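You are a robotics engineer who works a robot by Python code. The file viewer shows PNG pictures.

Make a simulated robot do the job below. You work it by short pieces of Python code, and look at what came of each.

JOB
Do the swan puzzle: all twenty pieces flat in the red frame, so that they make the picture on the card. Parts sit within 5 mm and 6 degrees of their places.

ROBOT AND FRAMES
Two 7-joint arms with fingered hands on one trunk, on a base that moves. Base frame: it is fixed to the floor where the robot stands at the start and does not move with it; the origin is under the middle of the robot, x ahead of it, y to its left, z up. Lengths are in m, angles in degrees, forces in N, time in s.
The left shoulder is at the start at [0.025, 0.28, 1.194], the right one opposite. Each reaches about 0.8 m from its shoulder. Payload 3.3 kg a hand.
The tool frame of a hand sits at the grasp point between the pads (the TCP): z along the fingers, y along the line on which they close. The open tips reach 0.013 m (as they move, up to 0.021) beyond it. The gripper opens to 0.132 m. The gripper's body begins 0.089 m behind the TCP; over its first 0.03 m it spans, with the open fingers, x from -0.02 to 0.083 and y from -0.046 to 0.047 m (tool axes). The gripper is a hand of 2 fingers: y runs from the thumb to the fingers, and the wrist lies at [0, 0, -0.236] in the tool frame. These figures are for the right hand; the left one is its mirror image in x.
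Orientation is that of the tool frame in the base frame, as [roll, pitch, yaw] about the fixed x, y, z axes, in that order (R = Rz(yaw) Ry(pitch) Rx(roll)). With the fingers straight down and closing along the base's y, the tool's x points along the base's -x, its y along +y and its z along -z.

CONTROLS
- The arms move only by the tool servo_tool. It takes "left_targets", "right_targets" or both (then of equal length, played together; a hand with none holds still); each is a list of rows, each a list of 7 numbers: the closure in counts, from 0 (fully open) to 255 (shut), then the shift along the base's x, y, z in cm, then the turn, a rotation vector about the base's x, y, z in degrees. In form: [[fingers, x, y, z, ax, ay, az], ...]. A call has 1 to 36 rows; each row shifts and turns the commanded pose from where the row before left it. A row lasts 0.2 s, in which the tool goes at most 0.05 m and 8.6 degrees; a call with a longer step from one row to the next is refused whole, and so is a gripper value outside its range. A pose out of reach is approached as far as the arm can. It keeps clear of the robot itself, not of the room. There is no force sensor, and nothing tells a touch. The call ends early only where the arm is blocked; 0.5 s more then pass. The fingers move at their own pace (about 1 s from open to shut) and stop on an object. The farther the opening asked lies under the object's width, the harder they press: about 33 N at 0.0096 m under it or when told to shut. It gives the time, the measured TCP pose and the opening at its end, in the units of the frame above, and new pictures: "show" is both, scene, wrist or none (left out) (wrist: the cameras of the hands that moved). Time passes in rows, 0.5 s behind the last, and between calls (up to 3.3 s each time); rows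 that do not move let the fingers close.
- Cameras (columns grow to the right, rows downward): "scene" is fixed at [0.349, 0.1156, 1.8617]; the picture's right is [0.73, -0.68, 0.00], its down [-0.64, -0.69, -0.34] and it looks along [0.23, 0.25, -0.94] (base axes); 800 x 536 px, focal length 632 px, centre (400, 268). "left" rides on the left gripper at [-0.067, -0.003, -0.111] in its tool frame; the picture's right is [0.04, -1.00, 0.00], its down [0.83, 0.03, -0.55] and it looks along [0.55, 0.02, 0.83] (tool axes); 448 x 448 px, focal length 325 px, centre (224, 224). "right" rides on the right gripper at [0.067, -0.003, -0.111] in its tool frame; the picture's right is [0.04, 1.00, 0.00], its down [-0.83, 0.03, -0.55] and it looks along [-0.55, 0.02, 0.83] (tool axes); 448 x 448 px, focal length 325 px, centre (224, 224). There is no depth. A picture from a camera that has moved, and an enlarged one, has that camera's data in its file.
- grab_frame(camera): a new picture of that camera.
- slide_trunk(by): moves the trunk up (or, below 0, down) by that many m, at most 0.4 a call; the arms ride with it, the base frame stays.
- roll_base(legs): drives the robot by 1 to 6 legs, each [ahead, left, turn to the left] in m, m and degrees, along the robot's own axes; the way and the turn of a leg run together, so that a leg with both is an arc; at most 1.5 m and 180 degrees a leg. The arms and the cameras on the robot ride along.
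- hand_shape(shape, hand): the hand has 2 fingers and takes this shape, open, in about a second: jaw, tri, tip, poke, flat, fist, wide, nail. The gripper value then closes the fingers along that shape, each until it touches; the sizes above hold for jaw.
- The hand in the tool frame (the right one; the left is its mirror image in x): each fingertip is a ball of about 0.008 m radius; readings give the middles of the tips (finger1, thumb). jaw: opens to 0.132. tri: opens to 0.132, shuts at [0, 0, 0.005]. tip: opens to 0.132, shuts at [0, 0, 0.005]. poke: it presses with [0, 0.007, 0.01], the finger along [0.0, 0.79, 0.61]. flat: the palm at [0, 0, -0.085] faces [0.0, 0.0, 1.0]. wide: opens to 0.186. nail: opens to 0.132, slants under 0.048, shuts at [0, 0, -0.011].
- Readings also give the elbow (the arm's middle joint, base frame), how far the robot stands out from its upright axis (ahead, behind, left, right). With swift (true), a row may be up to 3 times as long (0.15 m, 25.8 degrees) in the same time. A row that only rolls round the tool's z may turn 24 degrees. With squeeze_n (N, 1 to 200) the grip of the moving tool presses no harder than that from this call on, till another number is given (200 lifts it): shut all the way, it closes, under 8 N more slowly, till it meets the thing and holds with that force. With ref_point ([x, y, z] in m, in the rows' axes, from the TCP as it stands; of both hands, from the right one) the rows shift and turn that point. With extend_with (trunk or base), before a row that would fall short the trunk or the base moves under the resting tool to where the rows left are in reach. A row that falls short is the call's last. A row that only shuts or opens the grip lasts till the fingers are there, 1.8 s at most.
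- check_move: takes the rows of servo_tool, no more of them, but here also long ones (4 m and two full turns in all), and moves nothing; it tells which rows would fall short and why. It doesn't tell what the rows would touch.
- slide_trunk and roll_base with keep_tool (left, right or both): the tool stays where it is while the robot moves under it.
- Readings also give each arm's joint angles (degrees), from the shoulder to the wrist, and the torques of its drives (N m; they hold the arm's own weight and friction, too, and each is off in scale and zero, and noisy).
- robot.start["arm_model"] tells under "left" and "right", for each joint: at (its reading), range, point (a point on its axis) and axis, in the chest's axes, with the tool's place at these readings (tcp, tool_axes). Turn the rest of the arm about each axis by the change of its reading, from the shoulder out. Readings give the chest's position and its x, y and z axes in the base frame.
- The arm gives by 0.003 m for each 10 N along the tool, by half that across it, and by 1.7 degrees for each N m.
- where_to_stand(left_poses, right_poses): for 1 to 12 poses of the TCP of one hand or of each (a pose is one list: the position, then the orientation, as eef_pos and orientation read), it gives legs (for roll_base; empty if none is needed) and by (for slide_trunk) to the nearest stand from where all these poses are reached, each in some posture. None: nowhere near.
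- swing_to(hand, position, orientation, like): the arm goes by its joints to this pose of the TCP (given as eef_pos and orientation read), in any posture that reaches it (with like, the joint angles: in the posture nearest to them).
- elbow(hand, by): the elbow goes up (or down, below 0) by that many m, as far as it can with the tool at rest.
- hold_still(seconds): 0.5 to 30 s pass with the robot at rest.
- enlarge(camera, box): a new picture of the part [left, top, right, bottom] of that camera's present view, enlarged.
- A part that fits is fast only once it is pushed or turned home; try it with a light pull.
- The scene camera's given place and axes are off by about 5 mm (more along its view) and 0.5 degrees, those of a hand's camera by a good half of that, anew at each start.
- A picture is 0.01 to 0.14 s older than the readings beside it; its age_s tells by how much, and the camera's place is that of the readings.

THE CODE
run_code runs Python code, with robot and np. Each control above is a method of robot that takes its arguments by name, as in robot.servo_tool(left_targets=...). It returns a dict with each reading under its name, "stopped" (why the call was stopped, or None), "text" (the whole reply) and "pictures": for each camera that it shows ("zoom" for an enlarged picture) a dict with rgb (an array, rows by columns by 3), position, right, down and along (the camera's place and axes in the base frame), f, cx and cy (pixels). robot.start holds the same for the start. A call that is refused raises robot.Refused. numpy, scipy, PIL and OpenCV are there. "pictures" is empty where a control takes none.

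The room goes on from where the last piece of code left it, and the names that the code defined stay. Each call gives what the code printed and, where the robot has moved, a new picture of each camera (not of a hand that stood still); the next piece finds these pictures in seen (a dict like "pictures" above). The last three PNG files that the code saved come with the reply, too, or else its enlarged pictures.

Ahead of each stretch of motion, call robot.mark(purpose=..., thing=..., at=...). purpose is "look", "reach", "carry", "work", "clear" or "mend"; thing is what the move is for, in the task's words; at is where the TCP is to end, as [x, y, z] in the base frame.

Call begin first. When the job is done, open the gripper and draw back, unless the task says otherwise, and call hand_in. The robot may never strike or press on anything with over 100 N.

Request:
begin()

```text
The code runs in /workdir/runs/start0.
time_s: 0.0
left_eef_pos: [0.2617, 0.3674, 1.0493]
left_orientation: [-179.9, -0.1, 179.9]
left_grip_width: 0.1319
left_shape: jaw
left_fingertips: [[-0.0004, 0.0743, 0.0048], [0.0, -0.0749, 0.0053]]
left_joint angles: [-7.6, 132.9, 27.0, 135.0, -64.6, 37.3, -112.3]
left_joint torques: [4.86, 5.29, 3.7, -3.25, 0.04, -0.02, 0.01]
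left_elbow: [0.083, 0.4845, 1.3961]
right_eef_pos: [0.2794, 0.0531, 1.2048]
right_orientation: [-179.9, 0.0, 180.0]
right_grip_width: 0.1319
right_shape: jaw
right_fingertips: [[-0.0001, 0.0739, 0.0053], [0.0001, -0.0742, 0.0047]]
right_joint angles: [166.4, -19.1, -130.1, 73.0, 1.5, 82.8, 144.0]
right_joint torques: [6.85, 8.72, -0.04, -5.73, -0.21, -0.12, 0.05]
right_elbow: [0.1133, -0.1662, 1.4466]
trunk travel left (down, up): [-0.475, 0.286]
robot x, y, heading: [-0.0004, -0.0048, 0.1]
stands out: [0.353, 0.28, 0.561, 0.344]
chest position: [0.0079, 0.0025, 1.1941]
chest axes: [[0.9996, -0.0001, -0.0282], [0.0, 1.0, -0.0021], [0.0282, 0.0021, 0.9996]]
at 0 s; pictures: scene, right, left
```

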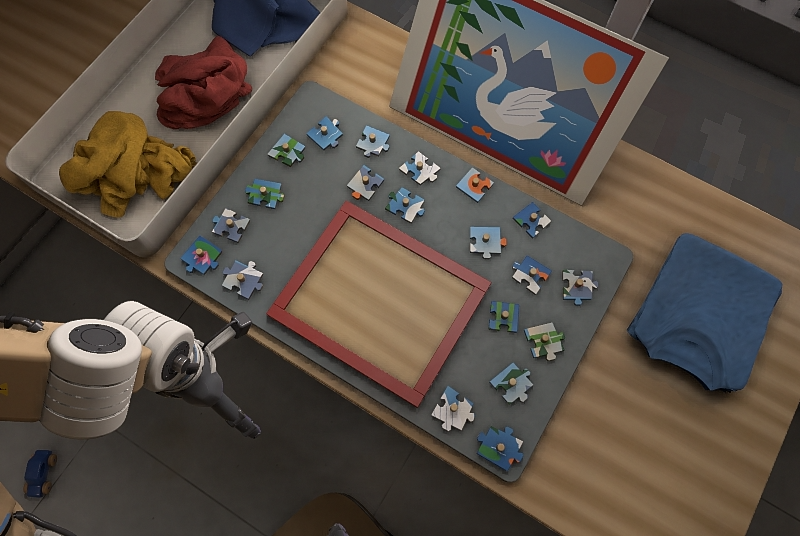

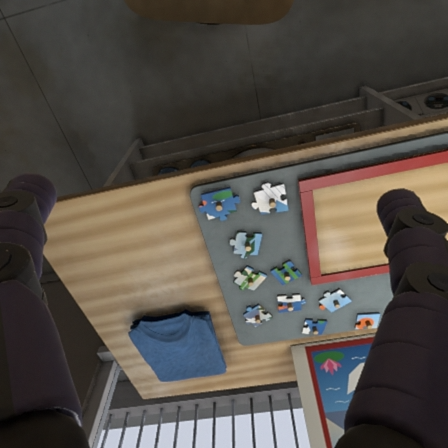

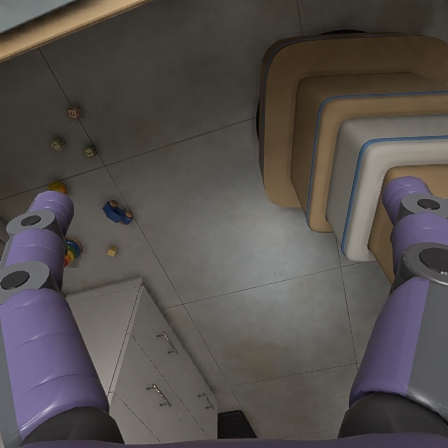

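```python
import numpy as np, cv2, json
from PIL import Image
s=robot.start
print(s.keys())
for k,v in s['pictures'].items():
    print(k,{a:(b if a!='rgb' else b.shape) for a,b in v.items()})
print(s['arm_model'])
print(s['text'])
z=robot.enlarge(camera='scene',box=[380,0,680,210])
print(z.keys())
p=z['pictures']['zoom']
print({a:(b if a!='rgb' else b.shape) for a,b in p.items()})
Image.fromarray(p['rgb']).save('card.png')
```

```text
dict_keys(['stopped', 'text', 'time_s', 'left_eef_pos', 'left_orientation', 'left_grip_width', 'left_shape', 'left_fingertips', 'left_joint angles', 'left_joint torques', 'left_elbow', 'right_eef_pos', 'right_orientation', 'right_grip_width', 'right_shape', 'right_fingertips', 'right_joint angles', 'right_joint torques', 'right_elbow', 'trunk travel left (down, up)', 'robot x, y, heading', 'stands out', 'chest position', 'chest axes', 'pictures', 'arm_model'])
scene {'position': array([0.349 , 0.1156, 1.8617]), 'right': array([ 0.7334, -0.6798,  0.    ]), 'down': array([-0.6399, -0.6905, -0.3372]), 'along': array([ 0.2292,  0.2473, -0.9414]), 'f': 631.6, 'cx': 400.0, 'cy': 268.0, 'age_s': 0.025, 'rgb': (536, 800, 3)}
right {'position': array([0.2133, 0.052 , 1.3156]), 'right': array([-4.240e-02,  9.991e-01, -6.000e-04]), 'down': array([0.8332, 0.0357, 0.5517]), 'along': array([ 0.5512,  0.0228, -0.8341]), 'f': 325.1, 'cx': 224.0, 'cy': 224.0, 'age_s': 0.045, 'rgb': (448, 448, 3)}
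left {'position': array([0.3285, 0.3621, 1.1617]), 'right': array([-4.140e-02, -9.991e-01, -3.000e-04]), 'down': array([-0.8318,  0.0344,  0.554 ]), 'along': array([-0.5535,  0.0232, -0.8325]), 'f': 325.1, 'cx': 224.0, 'cy': 224.0, 'age_s': 0.037, 'rgb': (448, 448, 3)}
{'left': {'at': [-7.62, 132.86, 27.05, 134.98, -64.62, 37.29, -112.34], 'range': [[-66.0, 170.0], [-23.0, 147.0], [-147.0, 147.0], [2.0, 144.0], [-84.0, 84.0], [-115.0, 115.0], [-172.0, 172.0]], 'point': [[0.0172, 0.2116, 0.0013], [0.0172, 0.2777, 0.0015], [0.025, 0.3416, 0.0605], [0.0693, 0.482, 0.2044], [0.2069, 0.3446, 0.1575], [0.2483, 0.3611, 0.1025], [0.25, 0.3614, 0.0475]], 'axis': [[0.0001, -1.0, -0.0021], [0.9915, 0.0003, -0.1303], [-0.0886, -0.7316, -0.676], [0.3658, 0.6074, -0.7052], [-0.7176, -0.2985, -0.6293], [-0.3787, 0.9255, -0.0071], [-0.0303, -0.0047, 0.9995]], 'slides': [False, False, False, False, False, False, False], 'tcp': [0.2555, 0.3622, -0.1337], 'tool_axes': [[-0.9995, 0.0014, -0.0303], [0.0012, 1.0, 0.0047], [0.0303, 0.0047, -0.9995]]}, 'right': {'at': [166.38, -19.08, -130.09, 73.0, 1.46, 82.75, 143.95], 'range': [[-66.0, 170.0], [-23.0, 147.0], [-147.0, 147.0], [2.0, 144.0], [-84.0, 84.0], [-115.0, 115.0], [-172.0, 172.0]], 'point': [[0.0173, -0.2167, 0.0004], [0.0173, -0.2827, 0.0003], [0.0365, -0.2543, 0.0806], [0.0975, -0.1676, 0.257], [0.2191, -0.0089, 0.2642], [0.2606, 0.0479, 0.2566], [0.2623, 0.048, 0.2017]], 'axis': [[0.0001, -1.0, -0.0021], [0.9724, 0.0005, -0.2333], [0.2204, 0.325, 0.9197], [-0.7931, 0.6086, -0.025], [0.0448, 0.0992, 0.9941], [-0.8083, 0.5884, -0.0223], [0.0296, 0.0029, -0.9996]], 'slides': [False, False, False, False, False, False, False], 'tcp': [0.2676, 0.0486, 0.0204], 'tool_axes': [[-0.9996, -0.0001, -0.0296], [-0.0002, 1.0, 0.0028], [0.0296, 0.0029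, -0.9996]]}}
time_s: 0.0
left_eef_pos: [0.2617, 0.3674, 1.0493]
left_orientation: [-179.9, -0.1, 179.9]
left_grip_width: 0.1319
left_shape: jaw
left_fingertips: [[-0.0004, 0.0743, 0.0048], [0.0, -0.0749, 0.0053]]
left_joint angles: [-7.6, 132.9, 27.0, 135.0, -64.6, 37.3, -112.3]
left_joint torques: [4.86, 5.29, 3.7, -3.25, 0.04, -0.02, 0.01]
left_elbow: [0.083, 0.4845, 1.3961]
right_eef_pos: [0.2794, 0.0531, 1.2048]
right_orientation: [-179.9, 0.0, 180.0]
right_grip_width: 0.1319
right_shape: jaw
right_fingertips: [[-0.0001, 0.0739, 0.0053], [0.0001, -0.0742, 0.0047]]
right_joint angles: [166.4, -19.1, -130.1, 73.0, 1.5, 82.8, 144.0]
right_joint torques: [6.85, 8.72, -0.04, -5.73, -0.21, -0.12, 0.05]
right_elbow: [0.1133, -0.1662, 1.4466]
trunk travel left (down, up): [-0.475, 0.286]
robot x, y, heading: [-0.0004, -0.0048, 0.1]
stands out: [0.353, 0.28, 0.561, 0.344]
chest position: [0.0079, 0.0025, 1.1941]
chest axes: [[0.9996, -0.0001, -0.0282], [0.0, 1.0, -0.0021], [0.0282, 0.0021, 0.9996]]
dict_keys(['stopped', 'text', '2.55 times; it has an f, cx and cy of its own', 'pictures'])
{'position': array([0.349 , 0.1156, 1.8617]), 'right': array([ 0.7334, -0.6798,  0.    ]), 'down': array([-0.6399, -0.6905, -0.3372]), 'along': array([ 0.2292,  0.2473, -0.9414]), 'f': 1612.1, 'cx': 68.2, 'cy': 684.0, 'age_s': 0.025, 'rgb': (536, 800, 3)}
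at 0 s; pictures: card.png
```

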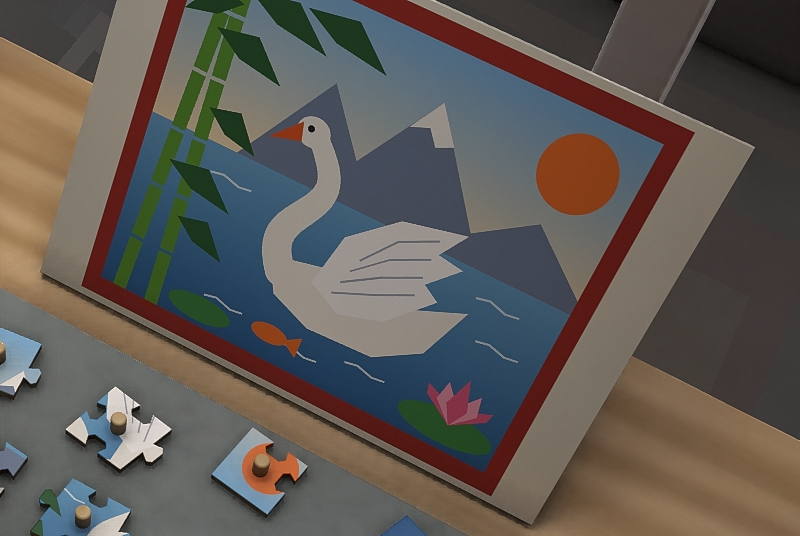

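```python
Z=[]
def zoom(cam,box):
    return robot.enlarge(camera=cam,box=box)['pictures']['zoom']
W,H=132,88
S=6
x0,y0,x1,y1=150,70,660,490
mos=np.zeros(((y1-y0)*S,(x1-x0)*S,3),np.uint8)
sc=s['pictures']['scene']
tiles=[]
for y in range(y0,y1,80):
    for x in range(x0,x1,124):
        p=zoom('scene',[x,y,x+W,y+H]); tiles.append((x,y,p))
print([(x,y,p['f'],p['cx'],p['cy'],p['rgb'].shape) for x,y,p in tiles[:7]])
```

```text
Traceback (most recent call last):
  File "code2", line 13, in <module>
    p=zoom('scene',[x,y,x+W,y+H]); tiles.append((x,y,p))
  File "code2", line 4, in zoom
    return robot.enlarge(camera=cam,box=box)['pictures']['zoom']
           ~~~~~~~~~~~~~^^^^^^^^^^^^^^^^^^^^
Refused: 558 is not a number from 0 to 536
at 0 s; pictures: 025_zoom.png, 026_zoom.png, 027_zoom.png
```

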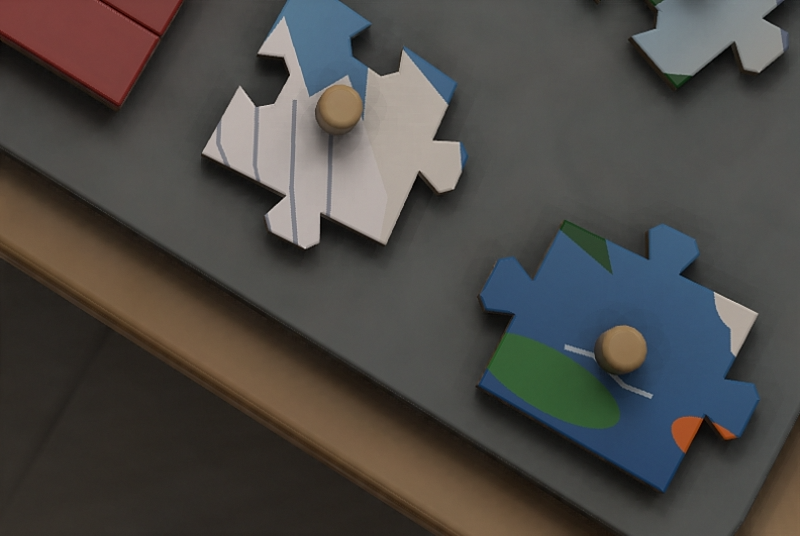

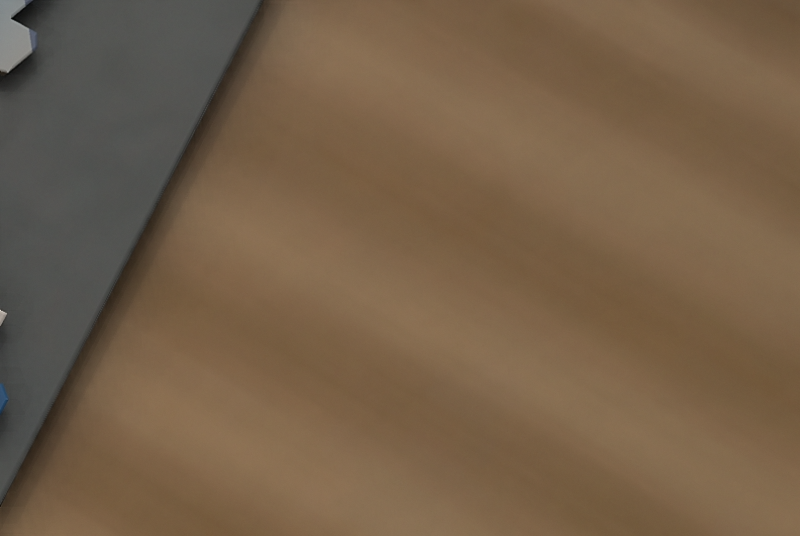

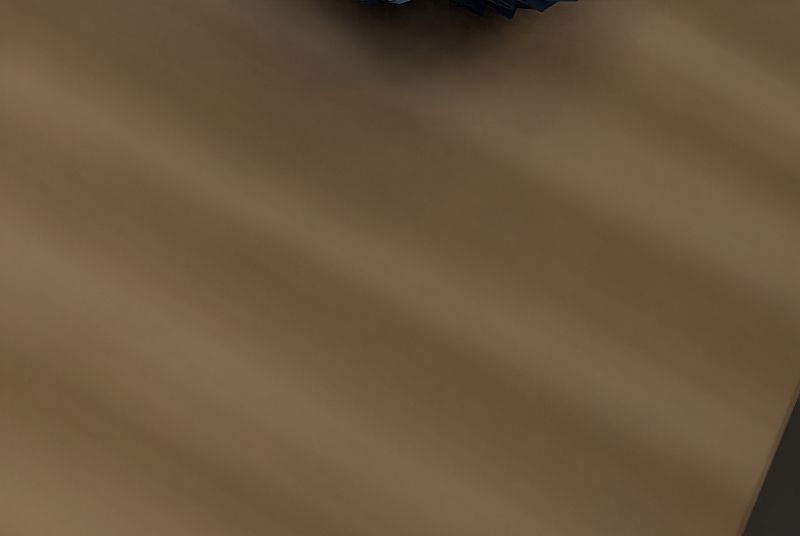

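```python
print(len(tiles),[(x,y,p['f'],p['cx'],p['cy'],p['rgb'].shape) for x,y,p in tiles[:7]])
def ray(p,u,v):
    d=p['right']*(u-p['cx'])/p['f']+p['down']*(v-p['cy'])/p['f']+p['along']
    return d/np.linalg.norm(d)
def hit(p,u,v,z):
    d=ray(p,u,v); return p['position']+d*(z-p['position'][2])/d[2]
def proj(p,X):
    X=np.asarray(X,float)-p['position']
    M=np.linalg.inv(np.stack([p['right'],p['down'],p['along']],1))
    c=X@M.T
    return np.stack([p['cx']+p['f']*c[...,0]/c[...,2],p['cy']+p['f']*c[...,1]/c[...,2]],-1)
def tri(obs):
    A=np.zeros((3,3));b=np.zeros(3)
    for p,u,v in obs:
        d=ray(p,u,v);M=np.eye(3)-np.outer(d,d);A+=M;b+=M@p['position']
    X=np.linalg.solve(A,b)
    return X,[np.linalg.norm(np.cross(X-p['position'],ray(p,u,v))) for p,u,v in obs]
r1=zoom('right',[185,165,335,315])
r2=zoom('right',[230,240,380,390])
print(r1['f'],r1['cx'],r1['cy'],r1['rgb'].shape)
Image.fromarray(r1['rgb']).save('r1.png');Image.fromarray(r2['rgb']).save('r2.png')
```

```text
25 [(150, 70, 3828.0, 1515.2, 1201.3, (536, 800, 3)), (274, 70, 3828.0, 763.6, 1201.3, (536, 800, 3)), (398, 70, 3828.0, 12.1, 1201.3, (536, 800, 3)), (522, 70, 3828.0, -739.4, 1201.3, (536, 800, 3)), (646, 70, 3828.0, -1490.9, 1201.3, (536, 800, 3)), (150, 150, 3828.0, 1515.2, 716.5, (536, 800, 3)), (274, 150, 3828.0, 763.6, 716.5, (536, 800, 3))]
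970.9 116.5 176.2 (448, 448, 3)
at 0 s; pictures: r1.png, r2.png
```

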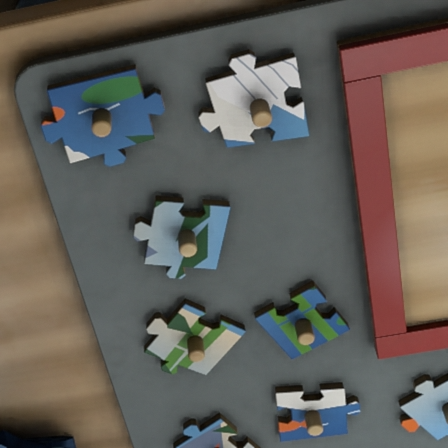

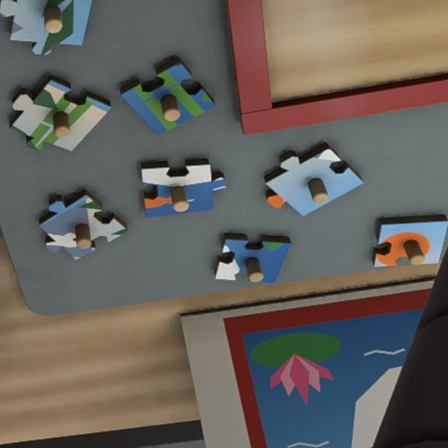

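```python
def mosaic(cam='scene',box=(150,70,660,490),S=6):
    x0,y0,x1,y1=box
    base=robot.grab_frame(camera=cam)['pictures'][cam]
    Hh,Ww=base['rgb'].shape[:2]
    if cam=='scene': W,H=132,88
    else: W,H=74,74
    out=np.zeros(((y1-y0)*S,(x1-x0)*S,3),np.float32); wt=np.zeros(out.shape[:2],np.float32)
    big=dict(base); big['f']=base['f']*S; big['cx']=(base['cx']-x0)*S; big['cy']=(base['cy']-y0)*S
    nx=max(1,int(np.ceil((x1-x0-6)/(W-6)))); ny=max(1,int(np.ceil((y1-y0-6)/(H-6))))
    for y in np.linspace(y0,max(y0,y1-H),ny).round().astype(int):
        for x in np.linspace(x0,max(x0,x1-W),nx).round().astype(int):
            x=int(min(x,Ww-W));y=int(min(y,Hh-H))
            p=zoom(cam,[x,y,x+W,y+H])
            k=big['f']/p['f']
            # pixel centres at +0.5
            A=np.array([[k,0,big['cx']-k*p['cx']+0.5*k-0.5],[0,k,big['cy']-k*p['cy']+0.5*k-0.5]])
            h,w=p['rgb'].shape[:2]
            m=np.minimum.outer(np.minimum(np.arange(h)+.1,h-np.arange(h)-.9),np.minimum(np.arange(w)+.1,w-np.arange(w)-.9)).astype(np.float32).clip(0,20)
            im=cv2.warpAffine(p['rgb'].astype(np.float32),A,(out.shape[1],out.shape[0]),borderMode=cv2.BORDER_REPLICATE)
            mm=cv2.warpAffine(m,A,(out.shape[1],out.shape[0]))
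            out+=im*mm[...,None];wt+=mm
    big['rgb']=(out/np.maximum(wt,1e-6)[...,None]).clip(0,255).astype(np.uint8)
    return big
M0=mosaic()
print(M0['rgb'].shape,M0['f'],M0['cx'],M0['cy'])
Image.fromarray(M0['rgb']).save('M0.png')
Image.fromarray(M0['rgb'][1200:2520,1400:2800]).save('M0a.png')
```

```text
(2520, 3060, 3) 3789.6000000000004 1500.0 1188.0
at 0 s; pictures: M0a.png
```

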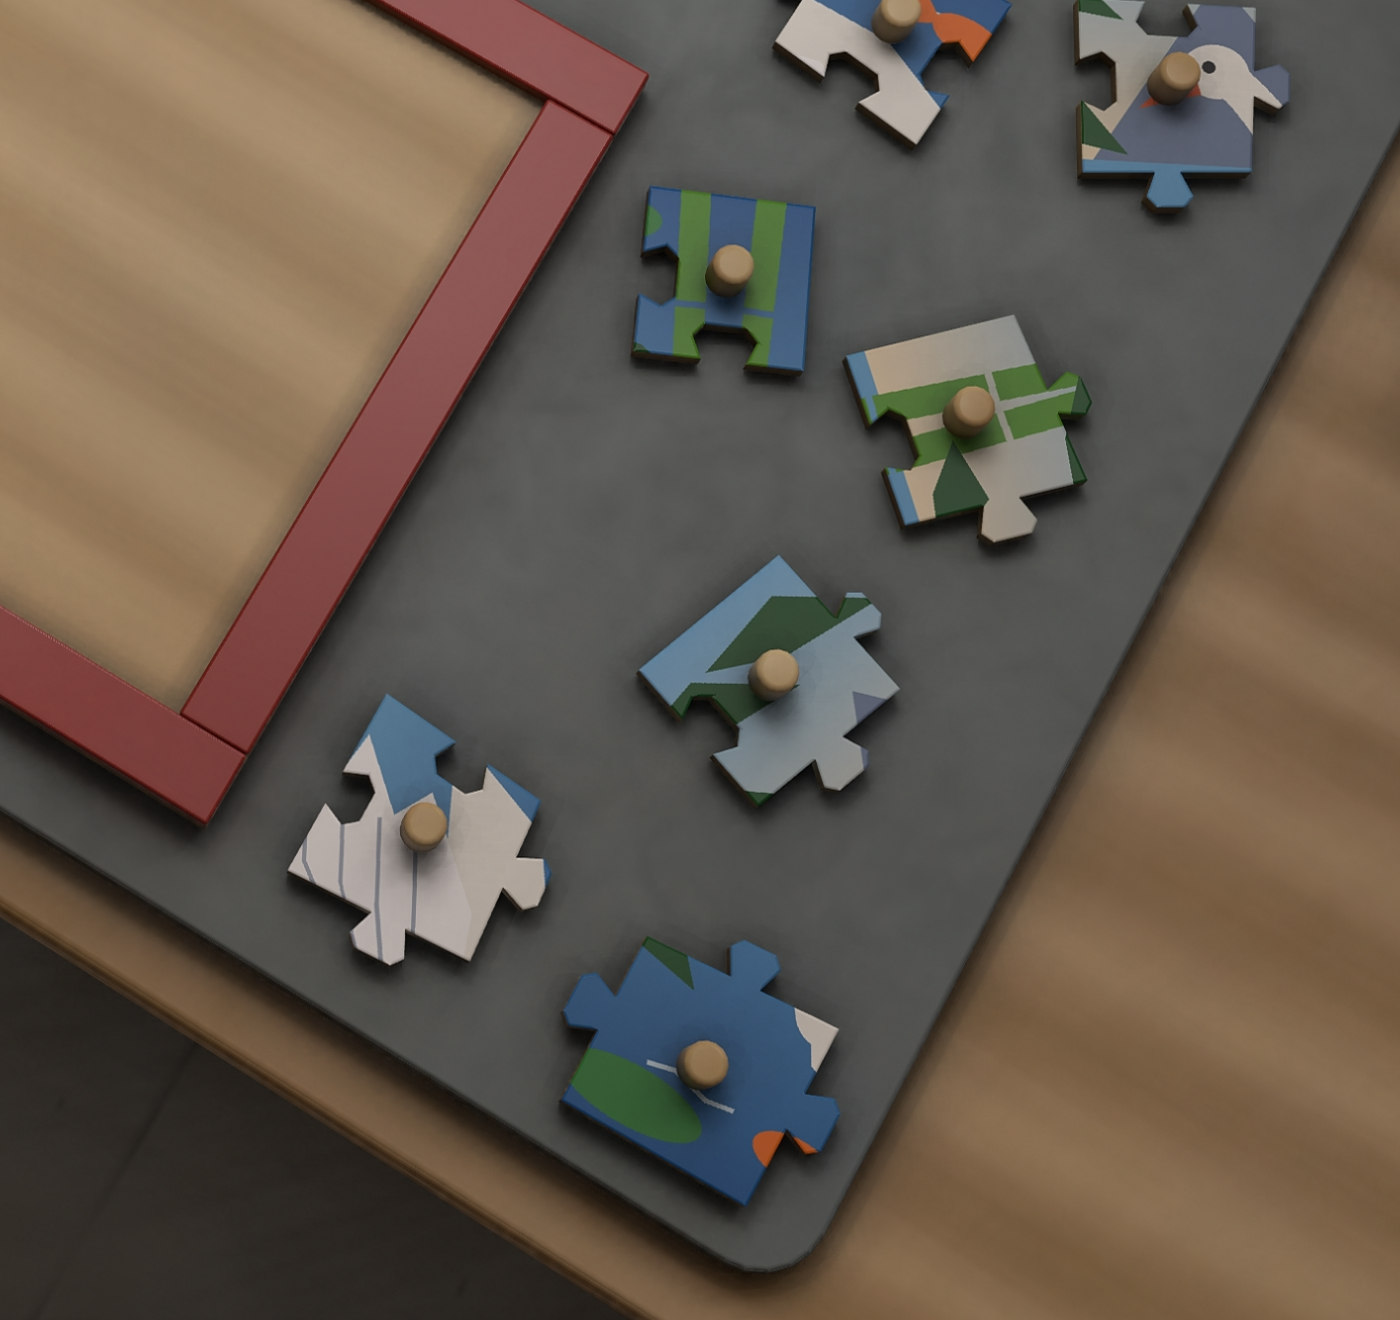

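```python
pairs={'fr_near':((207,823),(340,47)),'fr_far':((647,76),(378,357)),'k_white':((424,826),(262,118)),'k_blue':((705,1063),(101,128)),'k_sky':((776,671),(187,249)),'k_b1':((733,264),(306,337)),'k_b2':((973,407),(196,353)),
'c_white':((387,695),(309,135)),'c_blue':((838,1029),(70,162)),'c_sky':((779,556),(218,268)),'c_b1':((815,208),(298,358))}
for k,(a,b) in pairs.items():
    X,e=tri([(M0,a[0]+1400,a[1]+1200),(r1,*b)]);print(k,X.round(4),np.round(e,4))
R1=mosaic('right',(185,165,400,345),6)
Image.fromarray(R1['rgb']).save('R1.png')
```

```text
fr_near [0.4641 0.1962 0.7871] [0.0003 0.0003]
fr_far [0.7095 0.2653 0.7932] [0.0002 0.0002]
k_white [0.506  0.1532 0.8024] [0.0004 0.0004]
k_blue [0.5176 0.0561 0.8018] [0.0011 0.0011]
k_sky [0.6077 0.1163 0.8032] [0.001 0.001]
k_b1 [0.6837 0.2069 0.8023] [0.0003 0.0003]
k_b2 [0.7041 0.1306 0.8006] [0.0006 0.0006]
c_white [0.526  0.1872 0.7871] [0.0001 0.0001]
c_blue [0.5532 0.0369 0.7863] [0.001 0.001]
c_sky [0.6354 0.1398 0.7881] [0.0004 0.0004]
c_b1 [0.7167 0.2056 0.7902] [0.002 0.002]
at 0 s; pictures: R1.png
```

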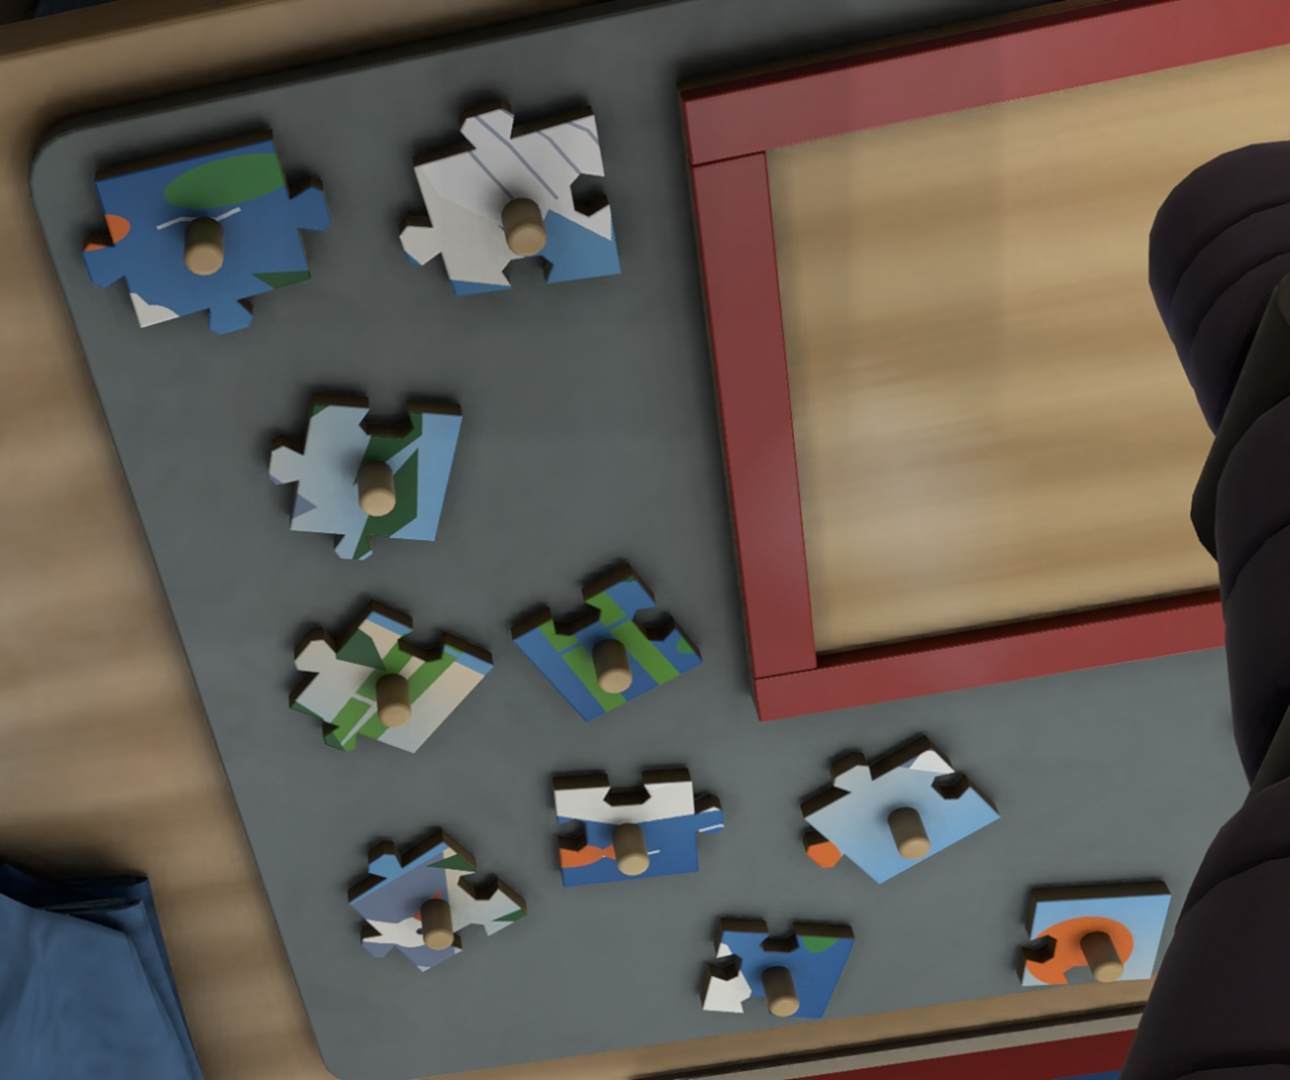

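```python
def ortho(p,z,c,ang,w,h,res):
    # top view; image right = dir (sin a,-cos a) , image up = (cos a, sin a)
    a=np.radians(ang); up=np.array([np.cos(a),np.sin(a)]); rt=np.array([np.sin(a),-np.cos(a)])
    nw,nh=int(round(w/res)),int(round(h/res))
    U,V=np.meshgrid((np.arange(nw)+.5-nw/2)*res,(np.arange(nh)+.5-nh/2)*res)
    P=np.zeros((nh,nw,3));P[...,:2]=np.array(c[:2])+U[...,None]*rt-V[...,None]*up;P[...,2]=z
    uv=(proj(p,P)-0.5).astype(np.float32)
    return cv2.remap(p['rgb'],uv[...,0],uv[...,1],cv2.INTER_LINEAR)
O=ortho(M0,0.787,(0.63,0.37),15.7,0.80,0.52,0.0004)
Image.fromarray(O).save('O.png')
C0=mosaic('scene',(385,0,675,210),6)
Image.fromarray(C0['rgb']).save('C0.png')
```

```text
at 0 s; pictures: O.png, C0.png
```

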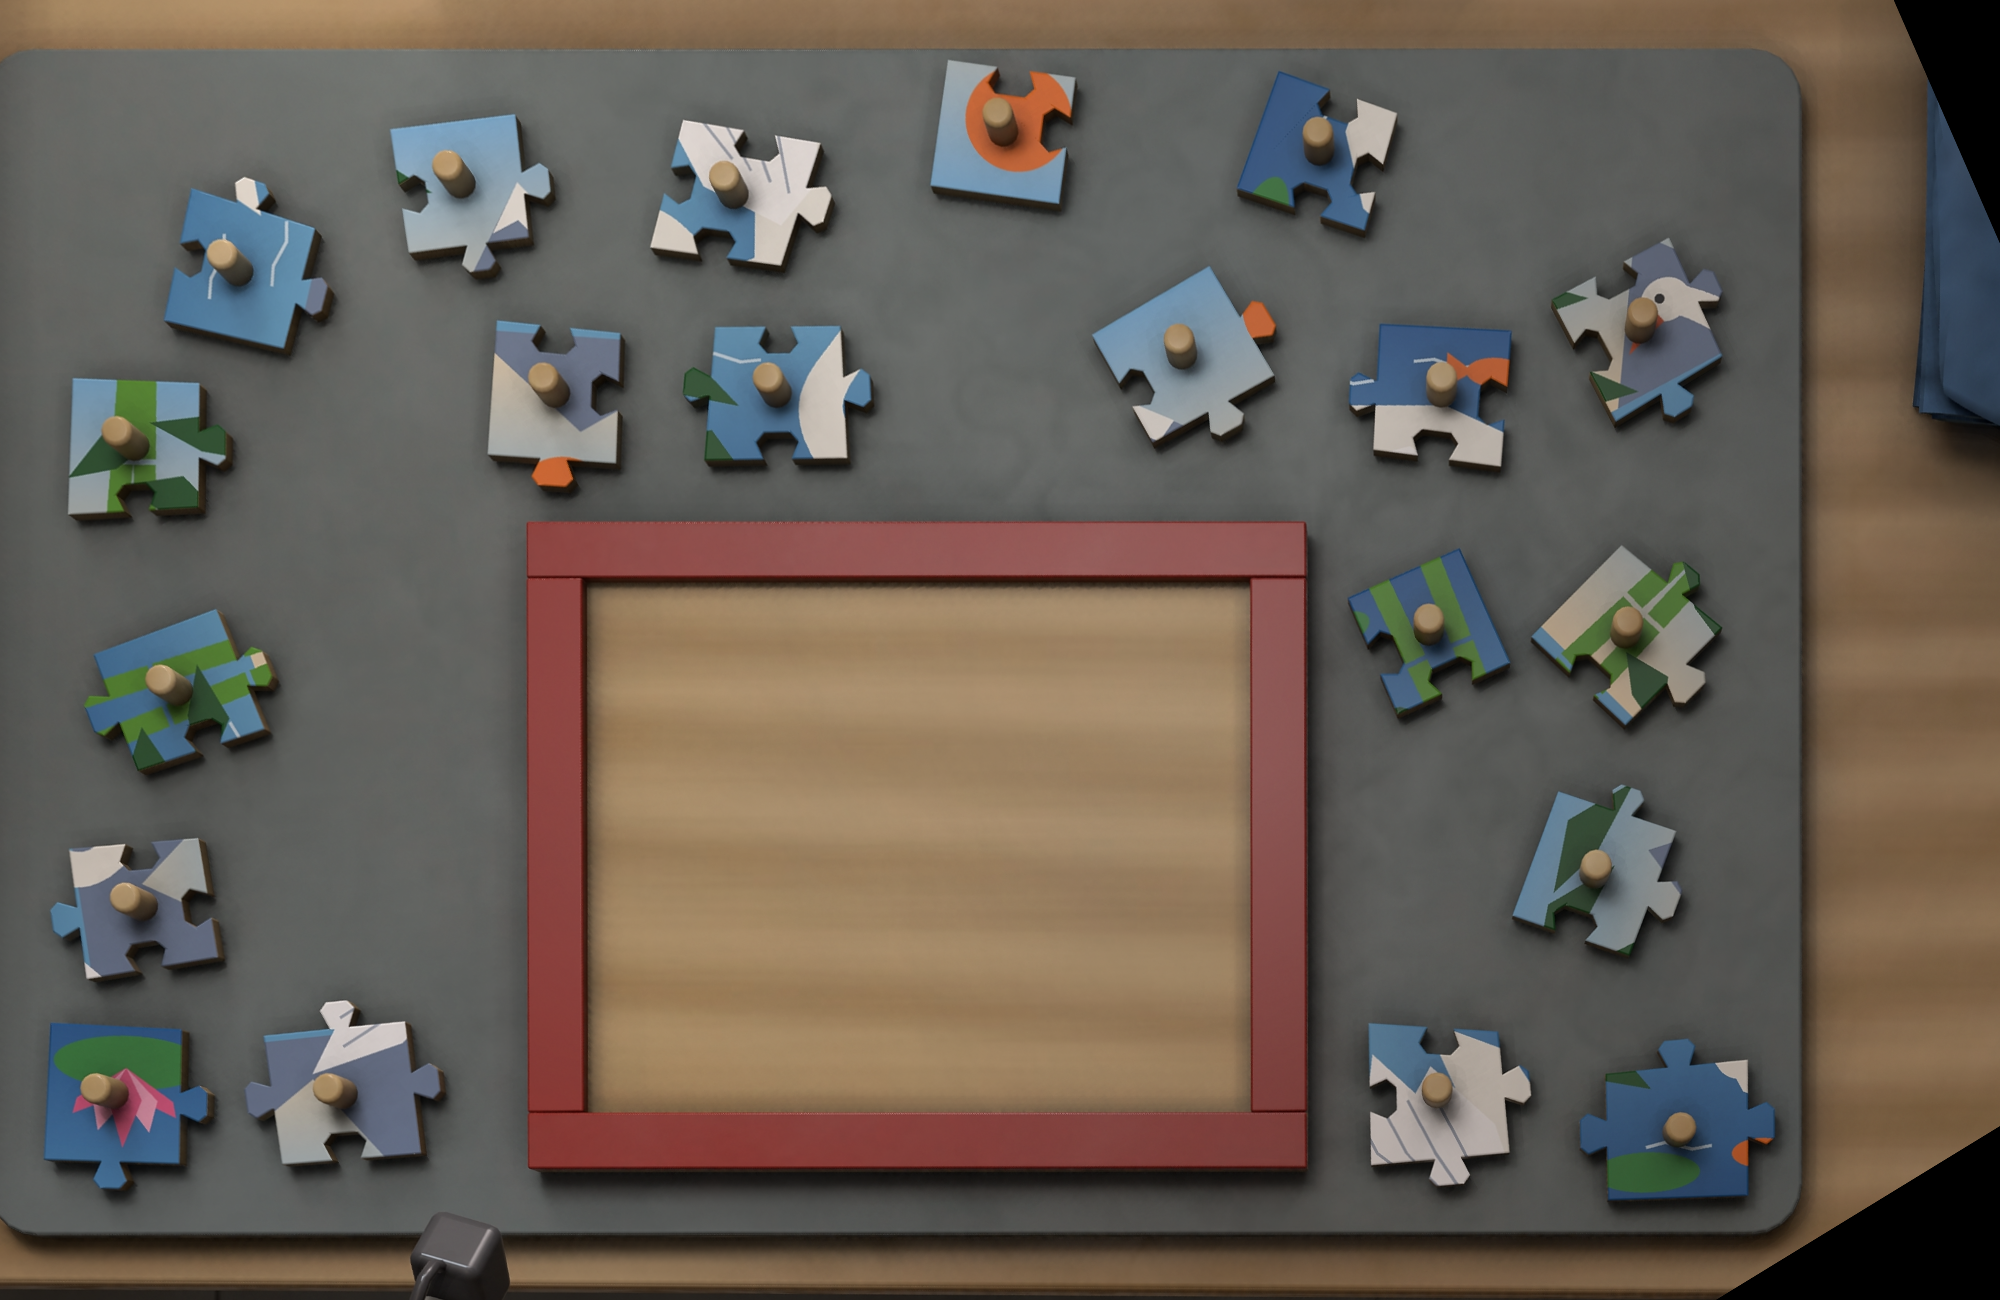

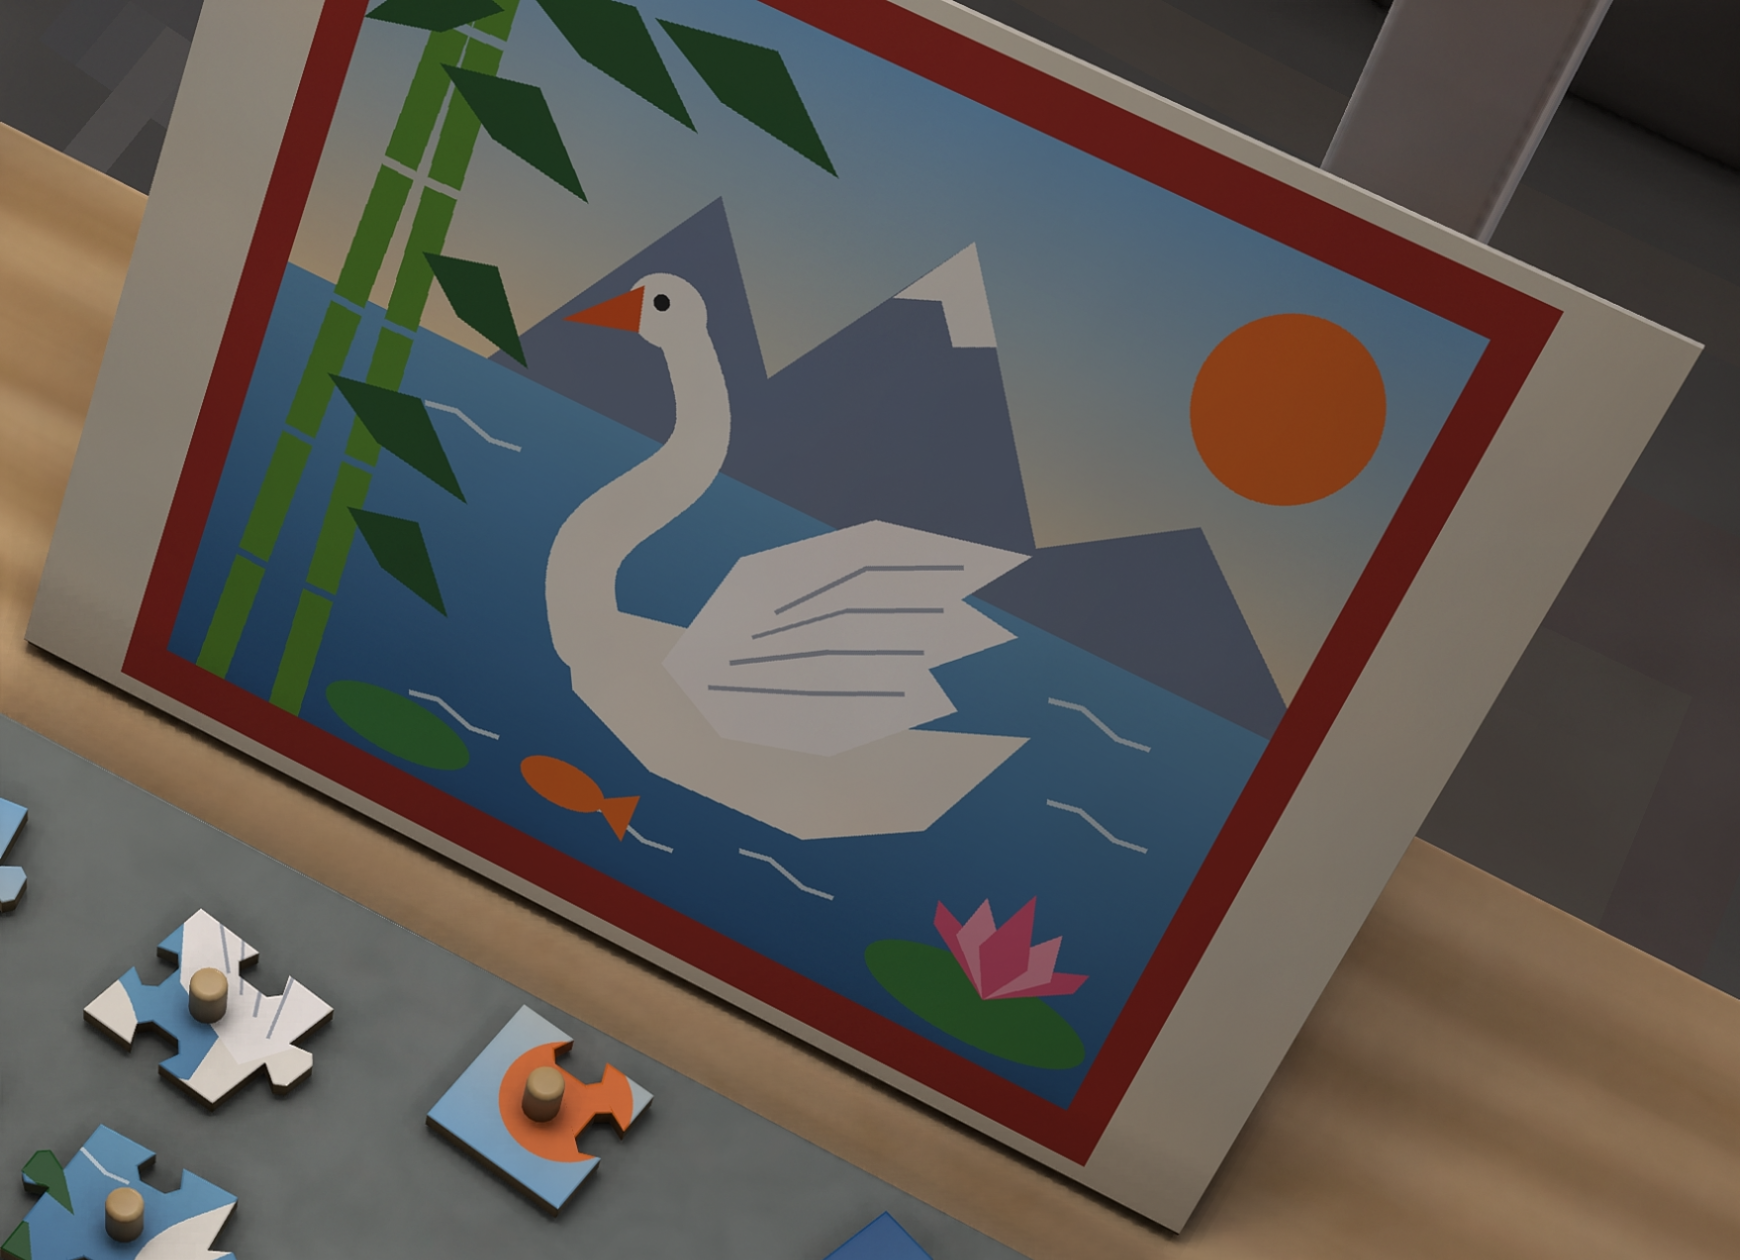

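```python
def inter(a,b,c,d):
    l1=np.cross([*a,1],[*b,1]);l2=np.cross([*c,1],[*d,1]);x=np.cross(l1,l2);return x[:2]/x[2]
TL=inter((167,650),(366,0),(1490,340),(760,0));print(TL)
Hc=cv2.getPerspectiveTransform(np.float32([TL,(1490,340),(1068,1110),(167,650)]),np.float32([(0,0),(1335,0),(1335,1068),(0,1068)]))
card=cv2.warpPerspective(C0['rgb'],Hc,(1335,1068))
cg=(card.astype(float)*1.5).clip(0,255).astype(np.uint8)
for i in range(1,5): cv2.line(cg,(267*i,0),(267*i,1068),(255,255,0),1)
for i in range(1,4): cv2.line(cg,(0,267*i),(1335,267*i),(255,255,0),1)
Image.fromarray(cg).save('cardR.png')
# piece centres in O (knob base)
cen={'A':(240,270),'B':(460,186),'C':(735,195),'D':(1003,132),'E':(1319,150),'F':(556,392),'G':(777,392),'H':(1182,355),'I':(1441,392),'J':(1640,328),'K':(136,446),'L':(180,692),'M':(145,908),'N':(116,1094),'O':(343,1094),'P':(1430,630),'Q':(1626,632),'R':(1594,872),'S':(1437,1092),'T':(1677,1131)}
a=np.radians(15.7);UP=np.array([np.cos(a),np.sin(a)]);RT=np.array([np.sin(a),-np.cos(a)])
def O2w(u,v): return np.array([0.63,0.37])+(u-1000)*0.0004*RT-(v-650)*0.0004*UP
cw={k:O2w(*v) for k,v in cen.items()}
ims=[]
for k in cen:
    im=ortho(M0,0.787,cw[k],15.7,0.096,0.096,0.00024).copy()
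    cv2.putText(im,k,(5,30),0,1,(255,255,0),2);ims.append(im)
    print(k,cw[k].round(4))
Image.fromarray(np.vstack([np.hstack(ims[i*5:i*5+5]) for i in range(4)])).save('pieces.png')
```

```text
[ 415.1700605  -160.60572525]
A [0.6941 0.7038]
B [0.7502 0.6282]
C [0.7765 0.5213]
D [0.8298 0.4249]
E [0.8571 0.3013]
F [0.6813 0.5689]
G [0.7052 0.4838]
H [0.7633 0.3318]
I [0.7771 0.2281]
J [0.8233 0.1584]
K [0.615  0.7248]
L [0.5251 0.6812]
M [0.4381 0.6713]
N [0.3633 0.6623]
O [0.3879 0.5749]
P [0.6842 0.2066]
Q [0.7047 0.1309]
R [0.6088 0.1172]
S [0.5071 0.1539]
T [0.5181 0.0572]
at 0 s; pictures: cardR.png, pieces.png
```

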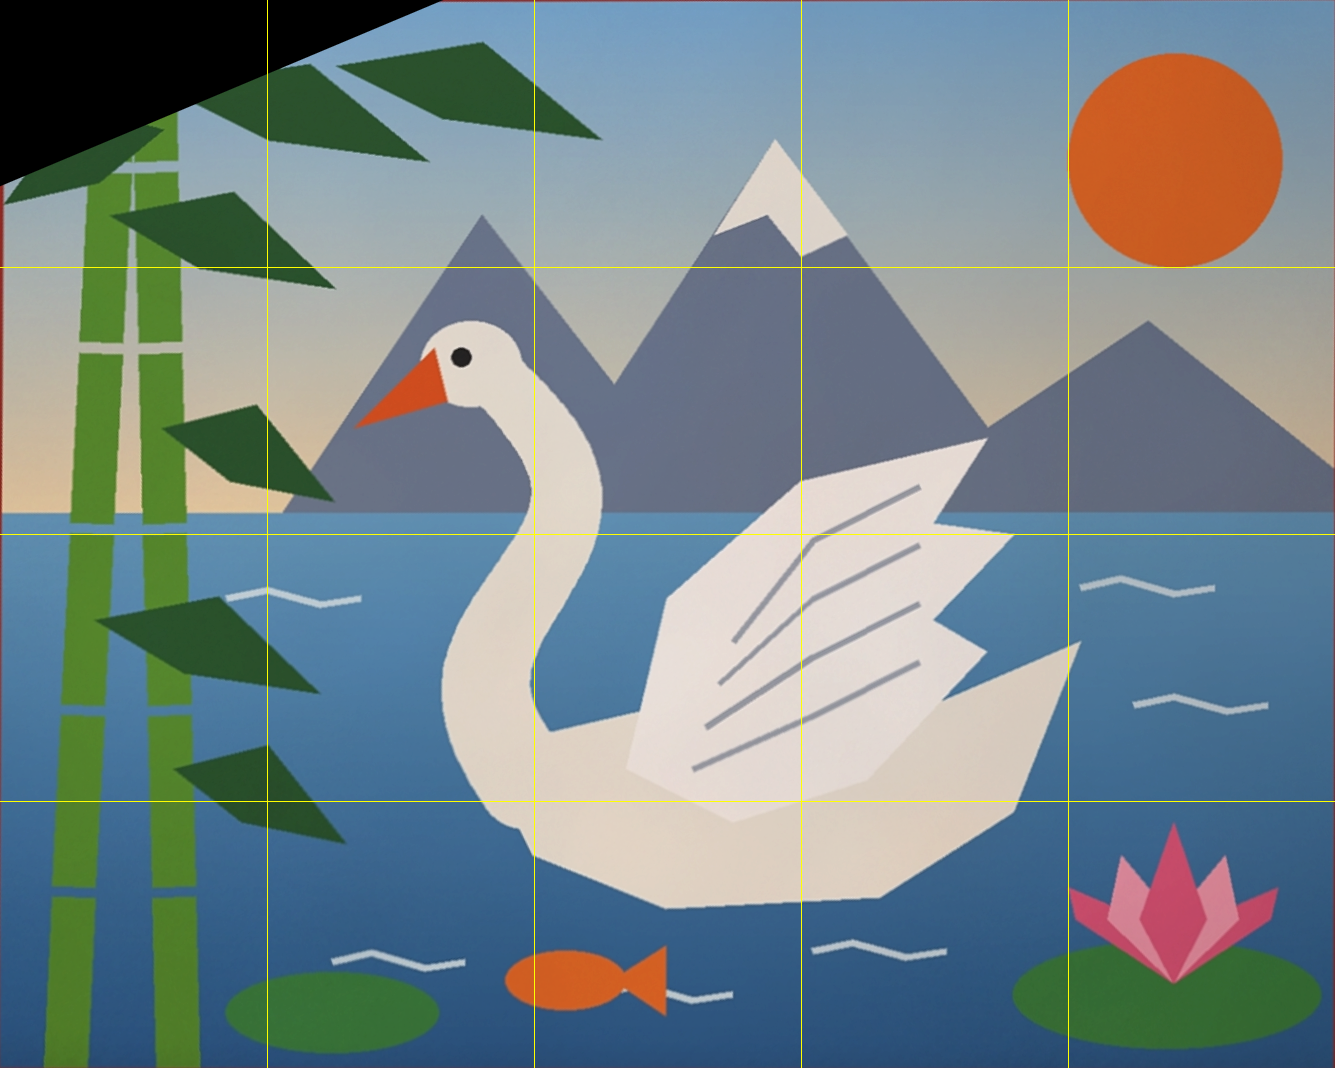

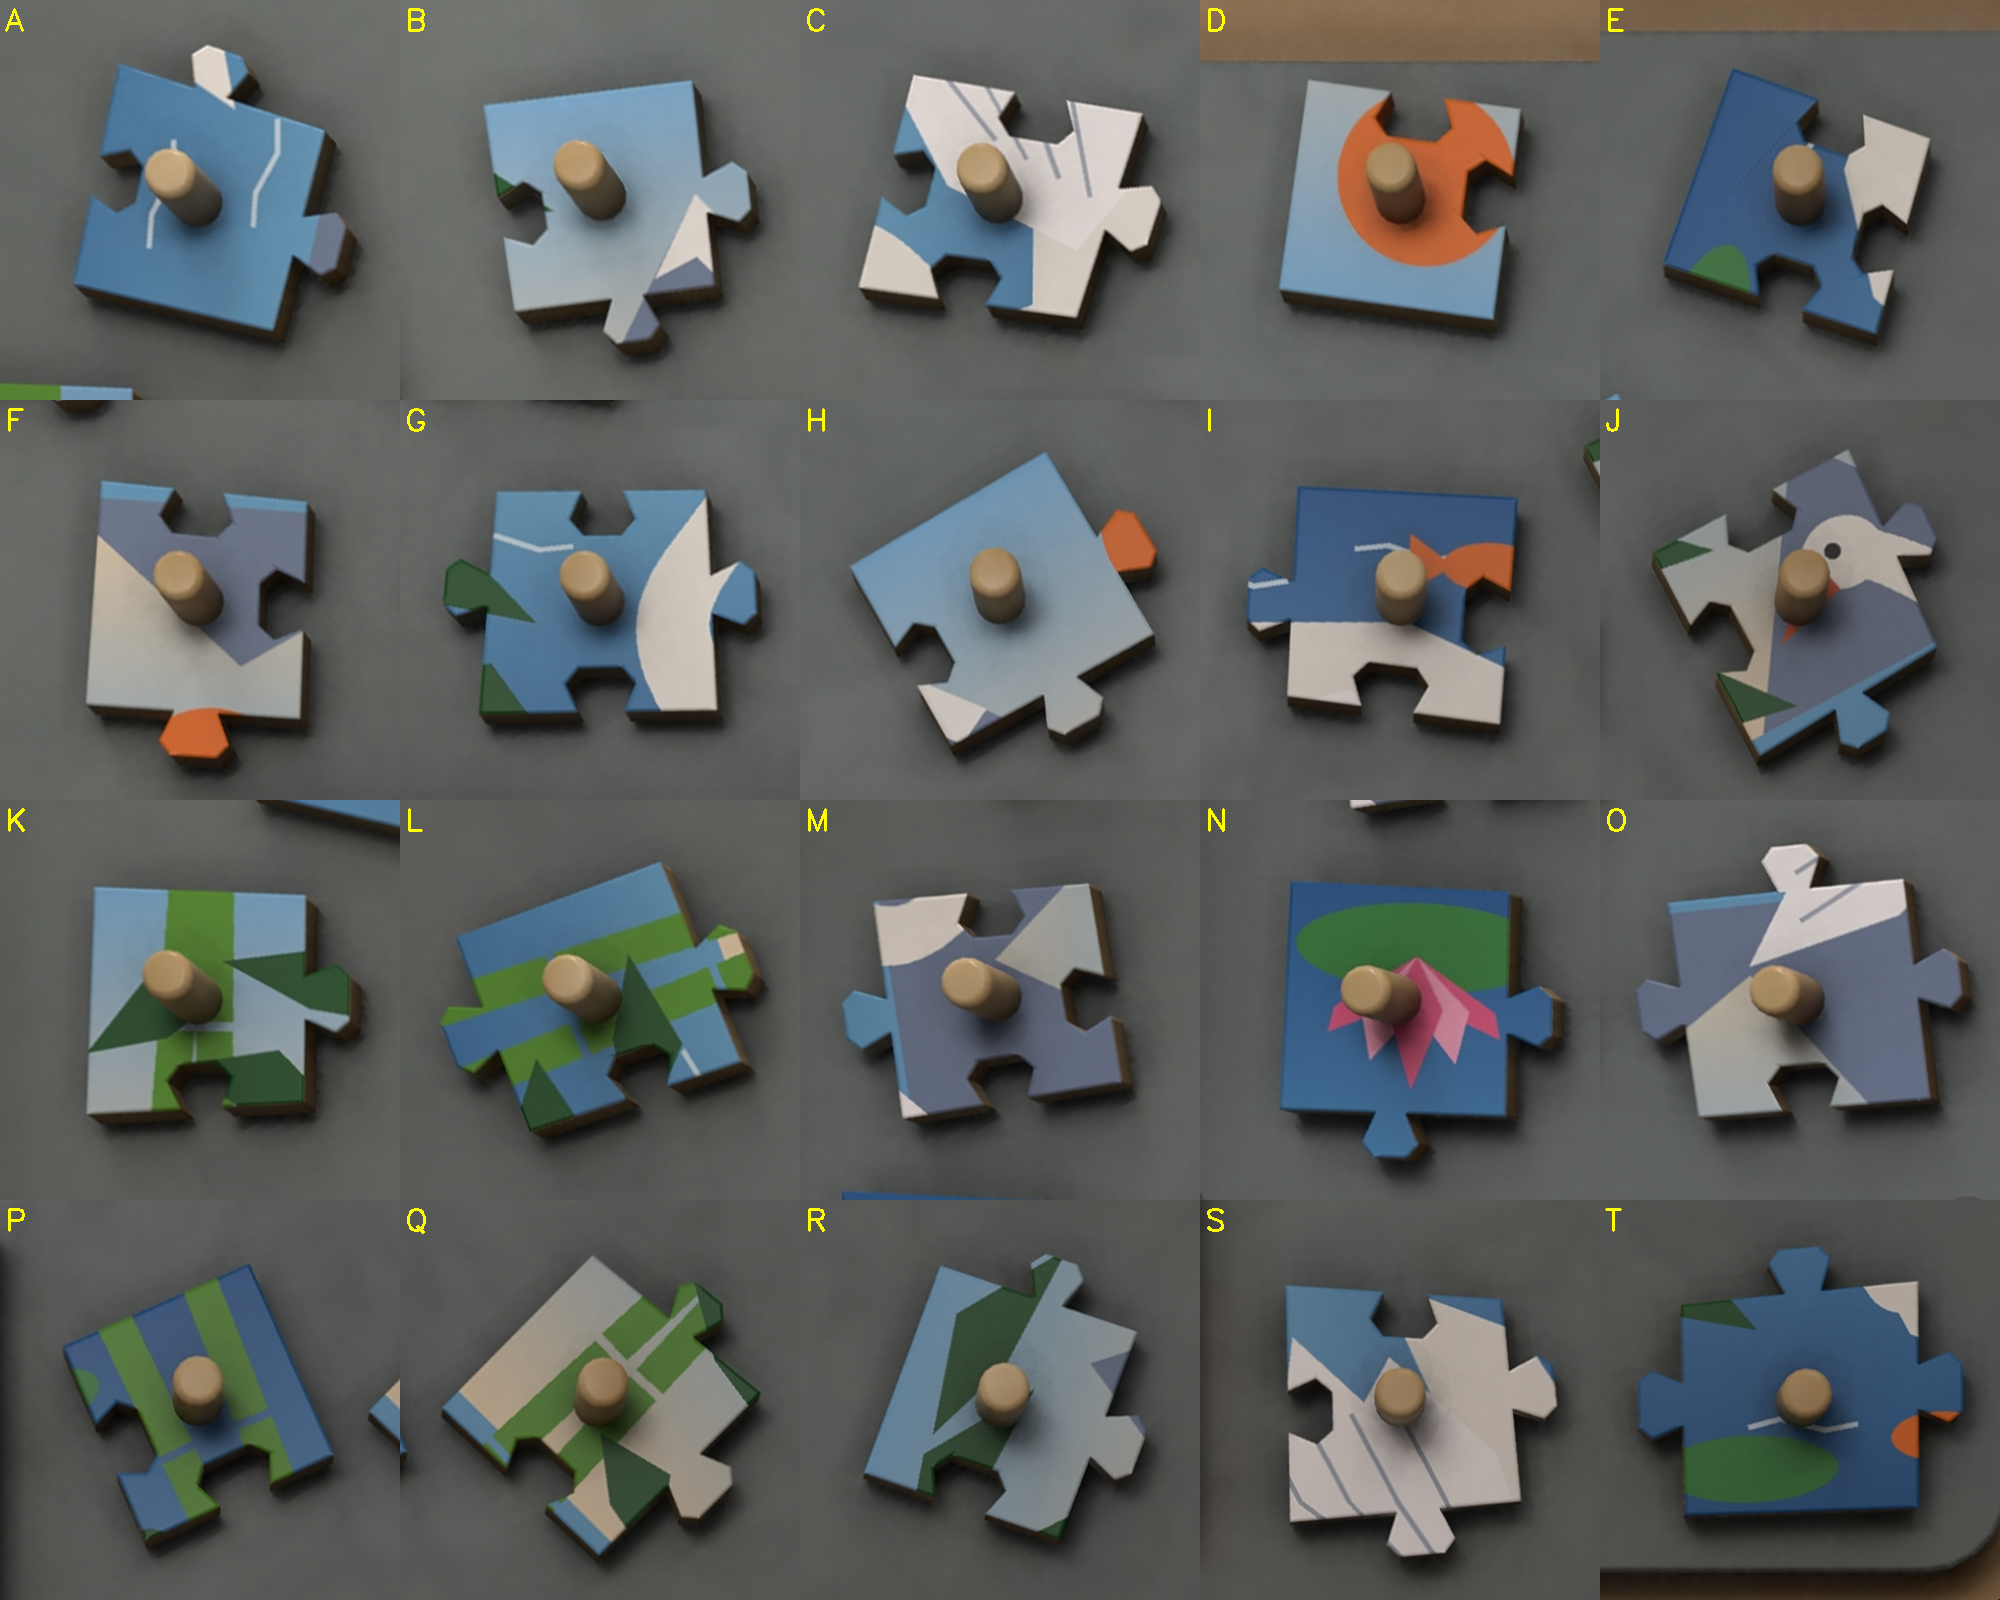

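```python
a=mosaic('right',(0,0,448,448),3); Image.fromarray((255*(a['rgb']/255.)**0.6).astype(np.uint8)).save('Rfull.png'); Rfull=a
a=mosaic('left',(0,0,448,448),3); Image.fromarray((255*(a['rgb']/255.)**0.7).astype(np.uint8)).save('Lfull.png'); Lfull=a
a=mosaic('scene',(0,0,800,536),2); Image.fromarray((255*(a['rgb']/255.)**0.7).astype(np.uint8)).save('Sfull.png'); Sfull=a
```

```text
at 0 s; pictures: Rfull.png, Lfull.png, Sfull.png
```

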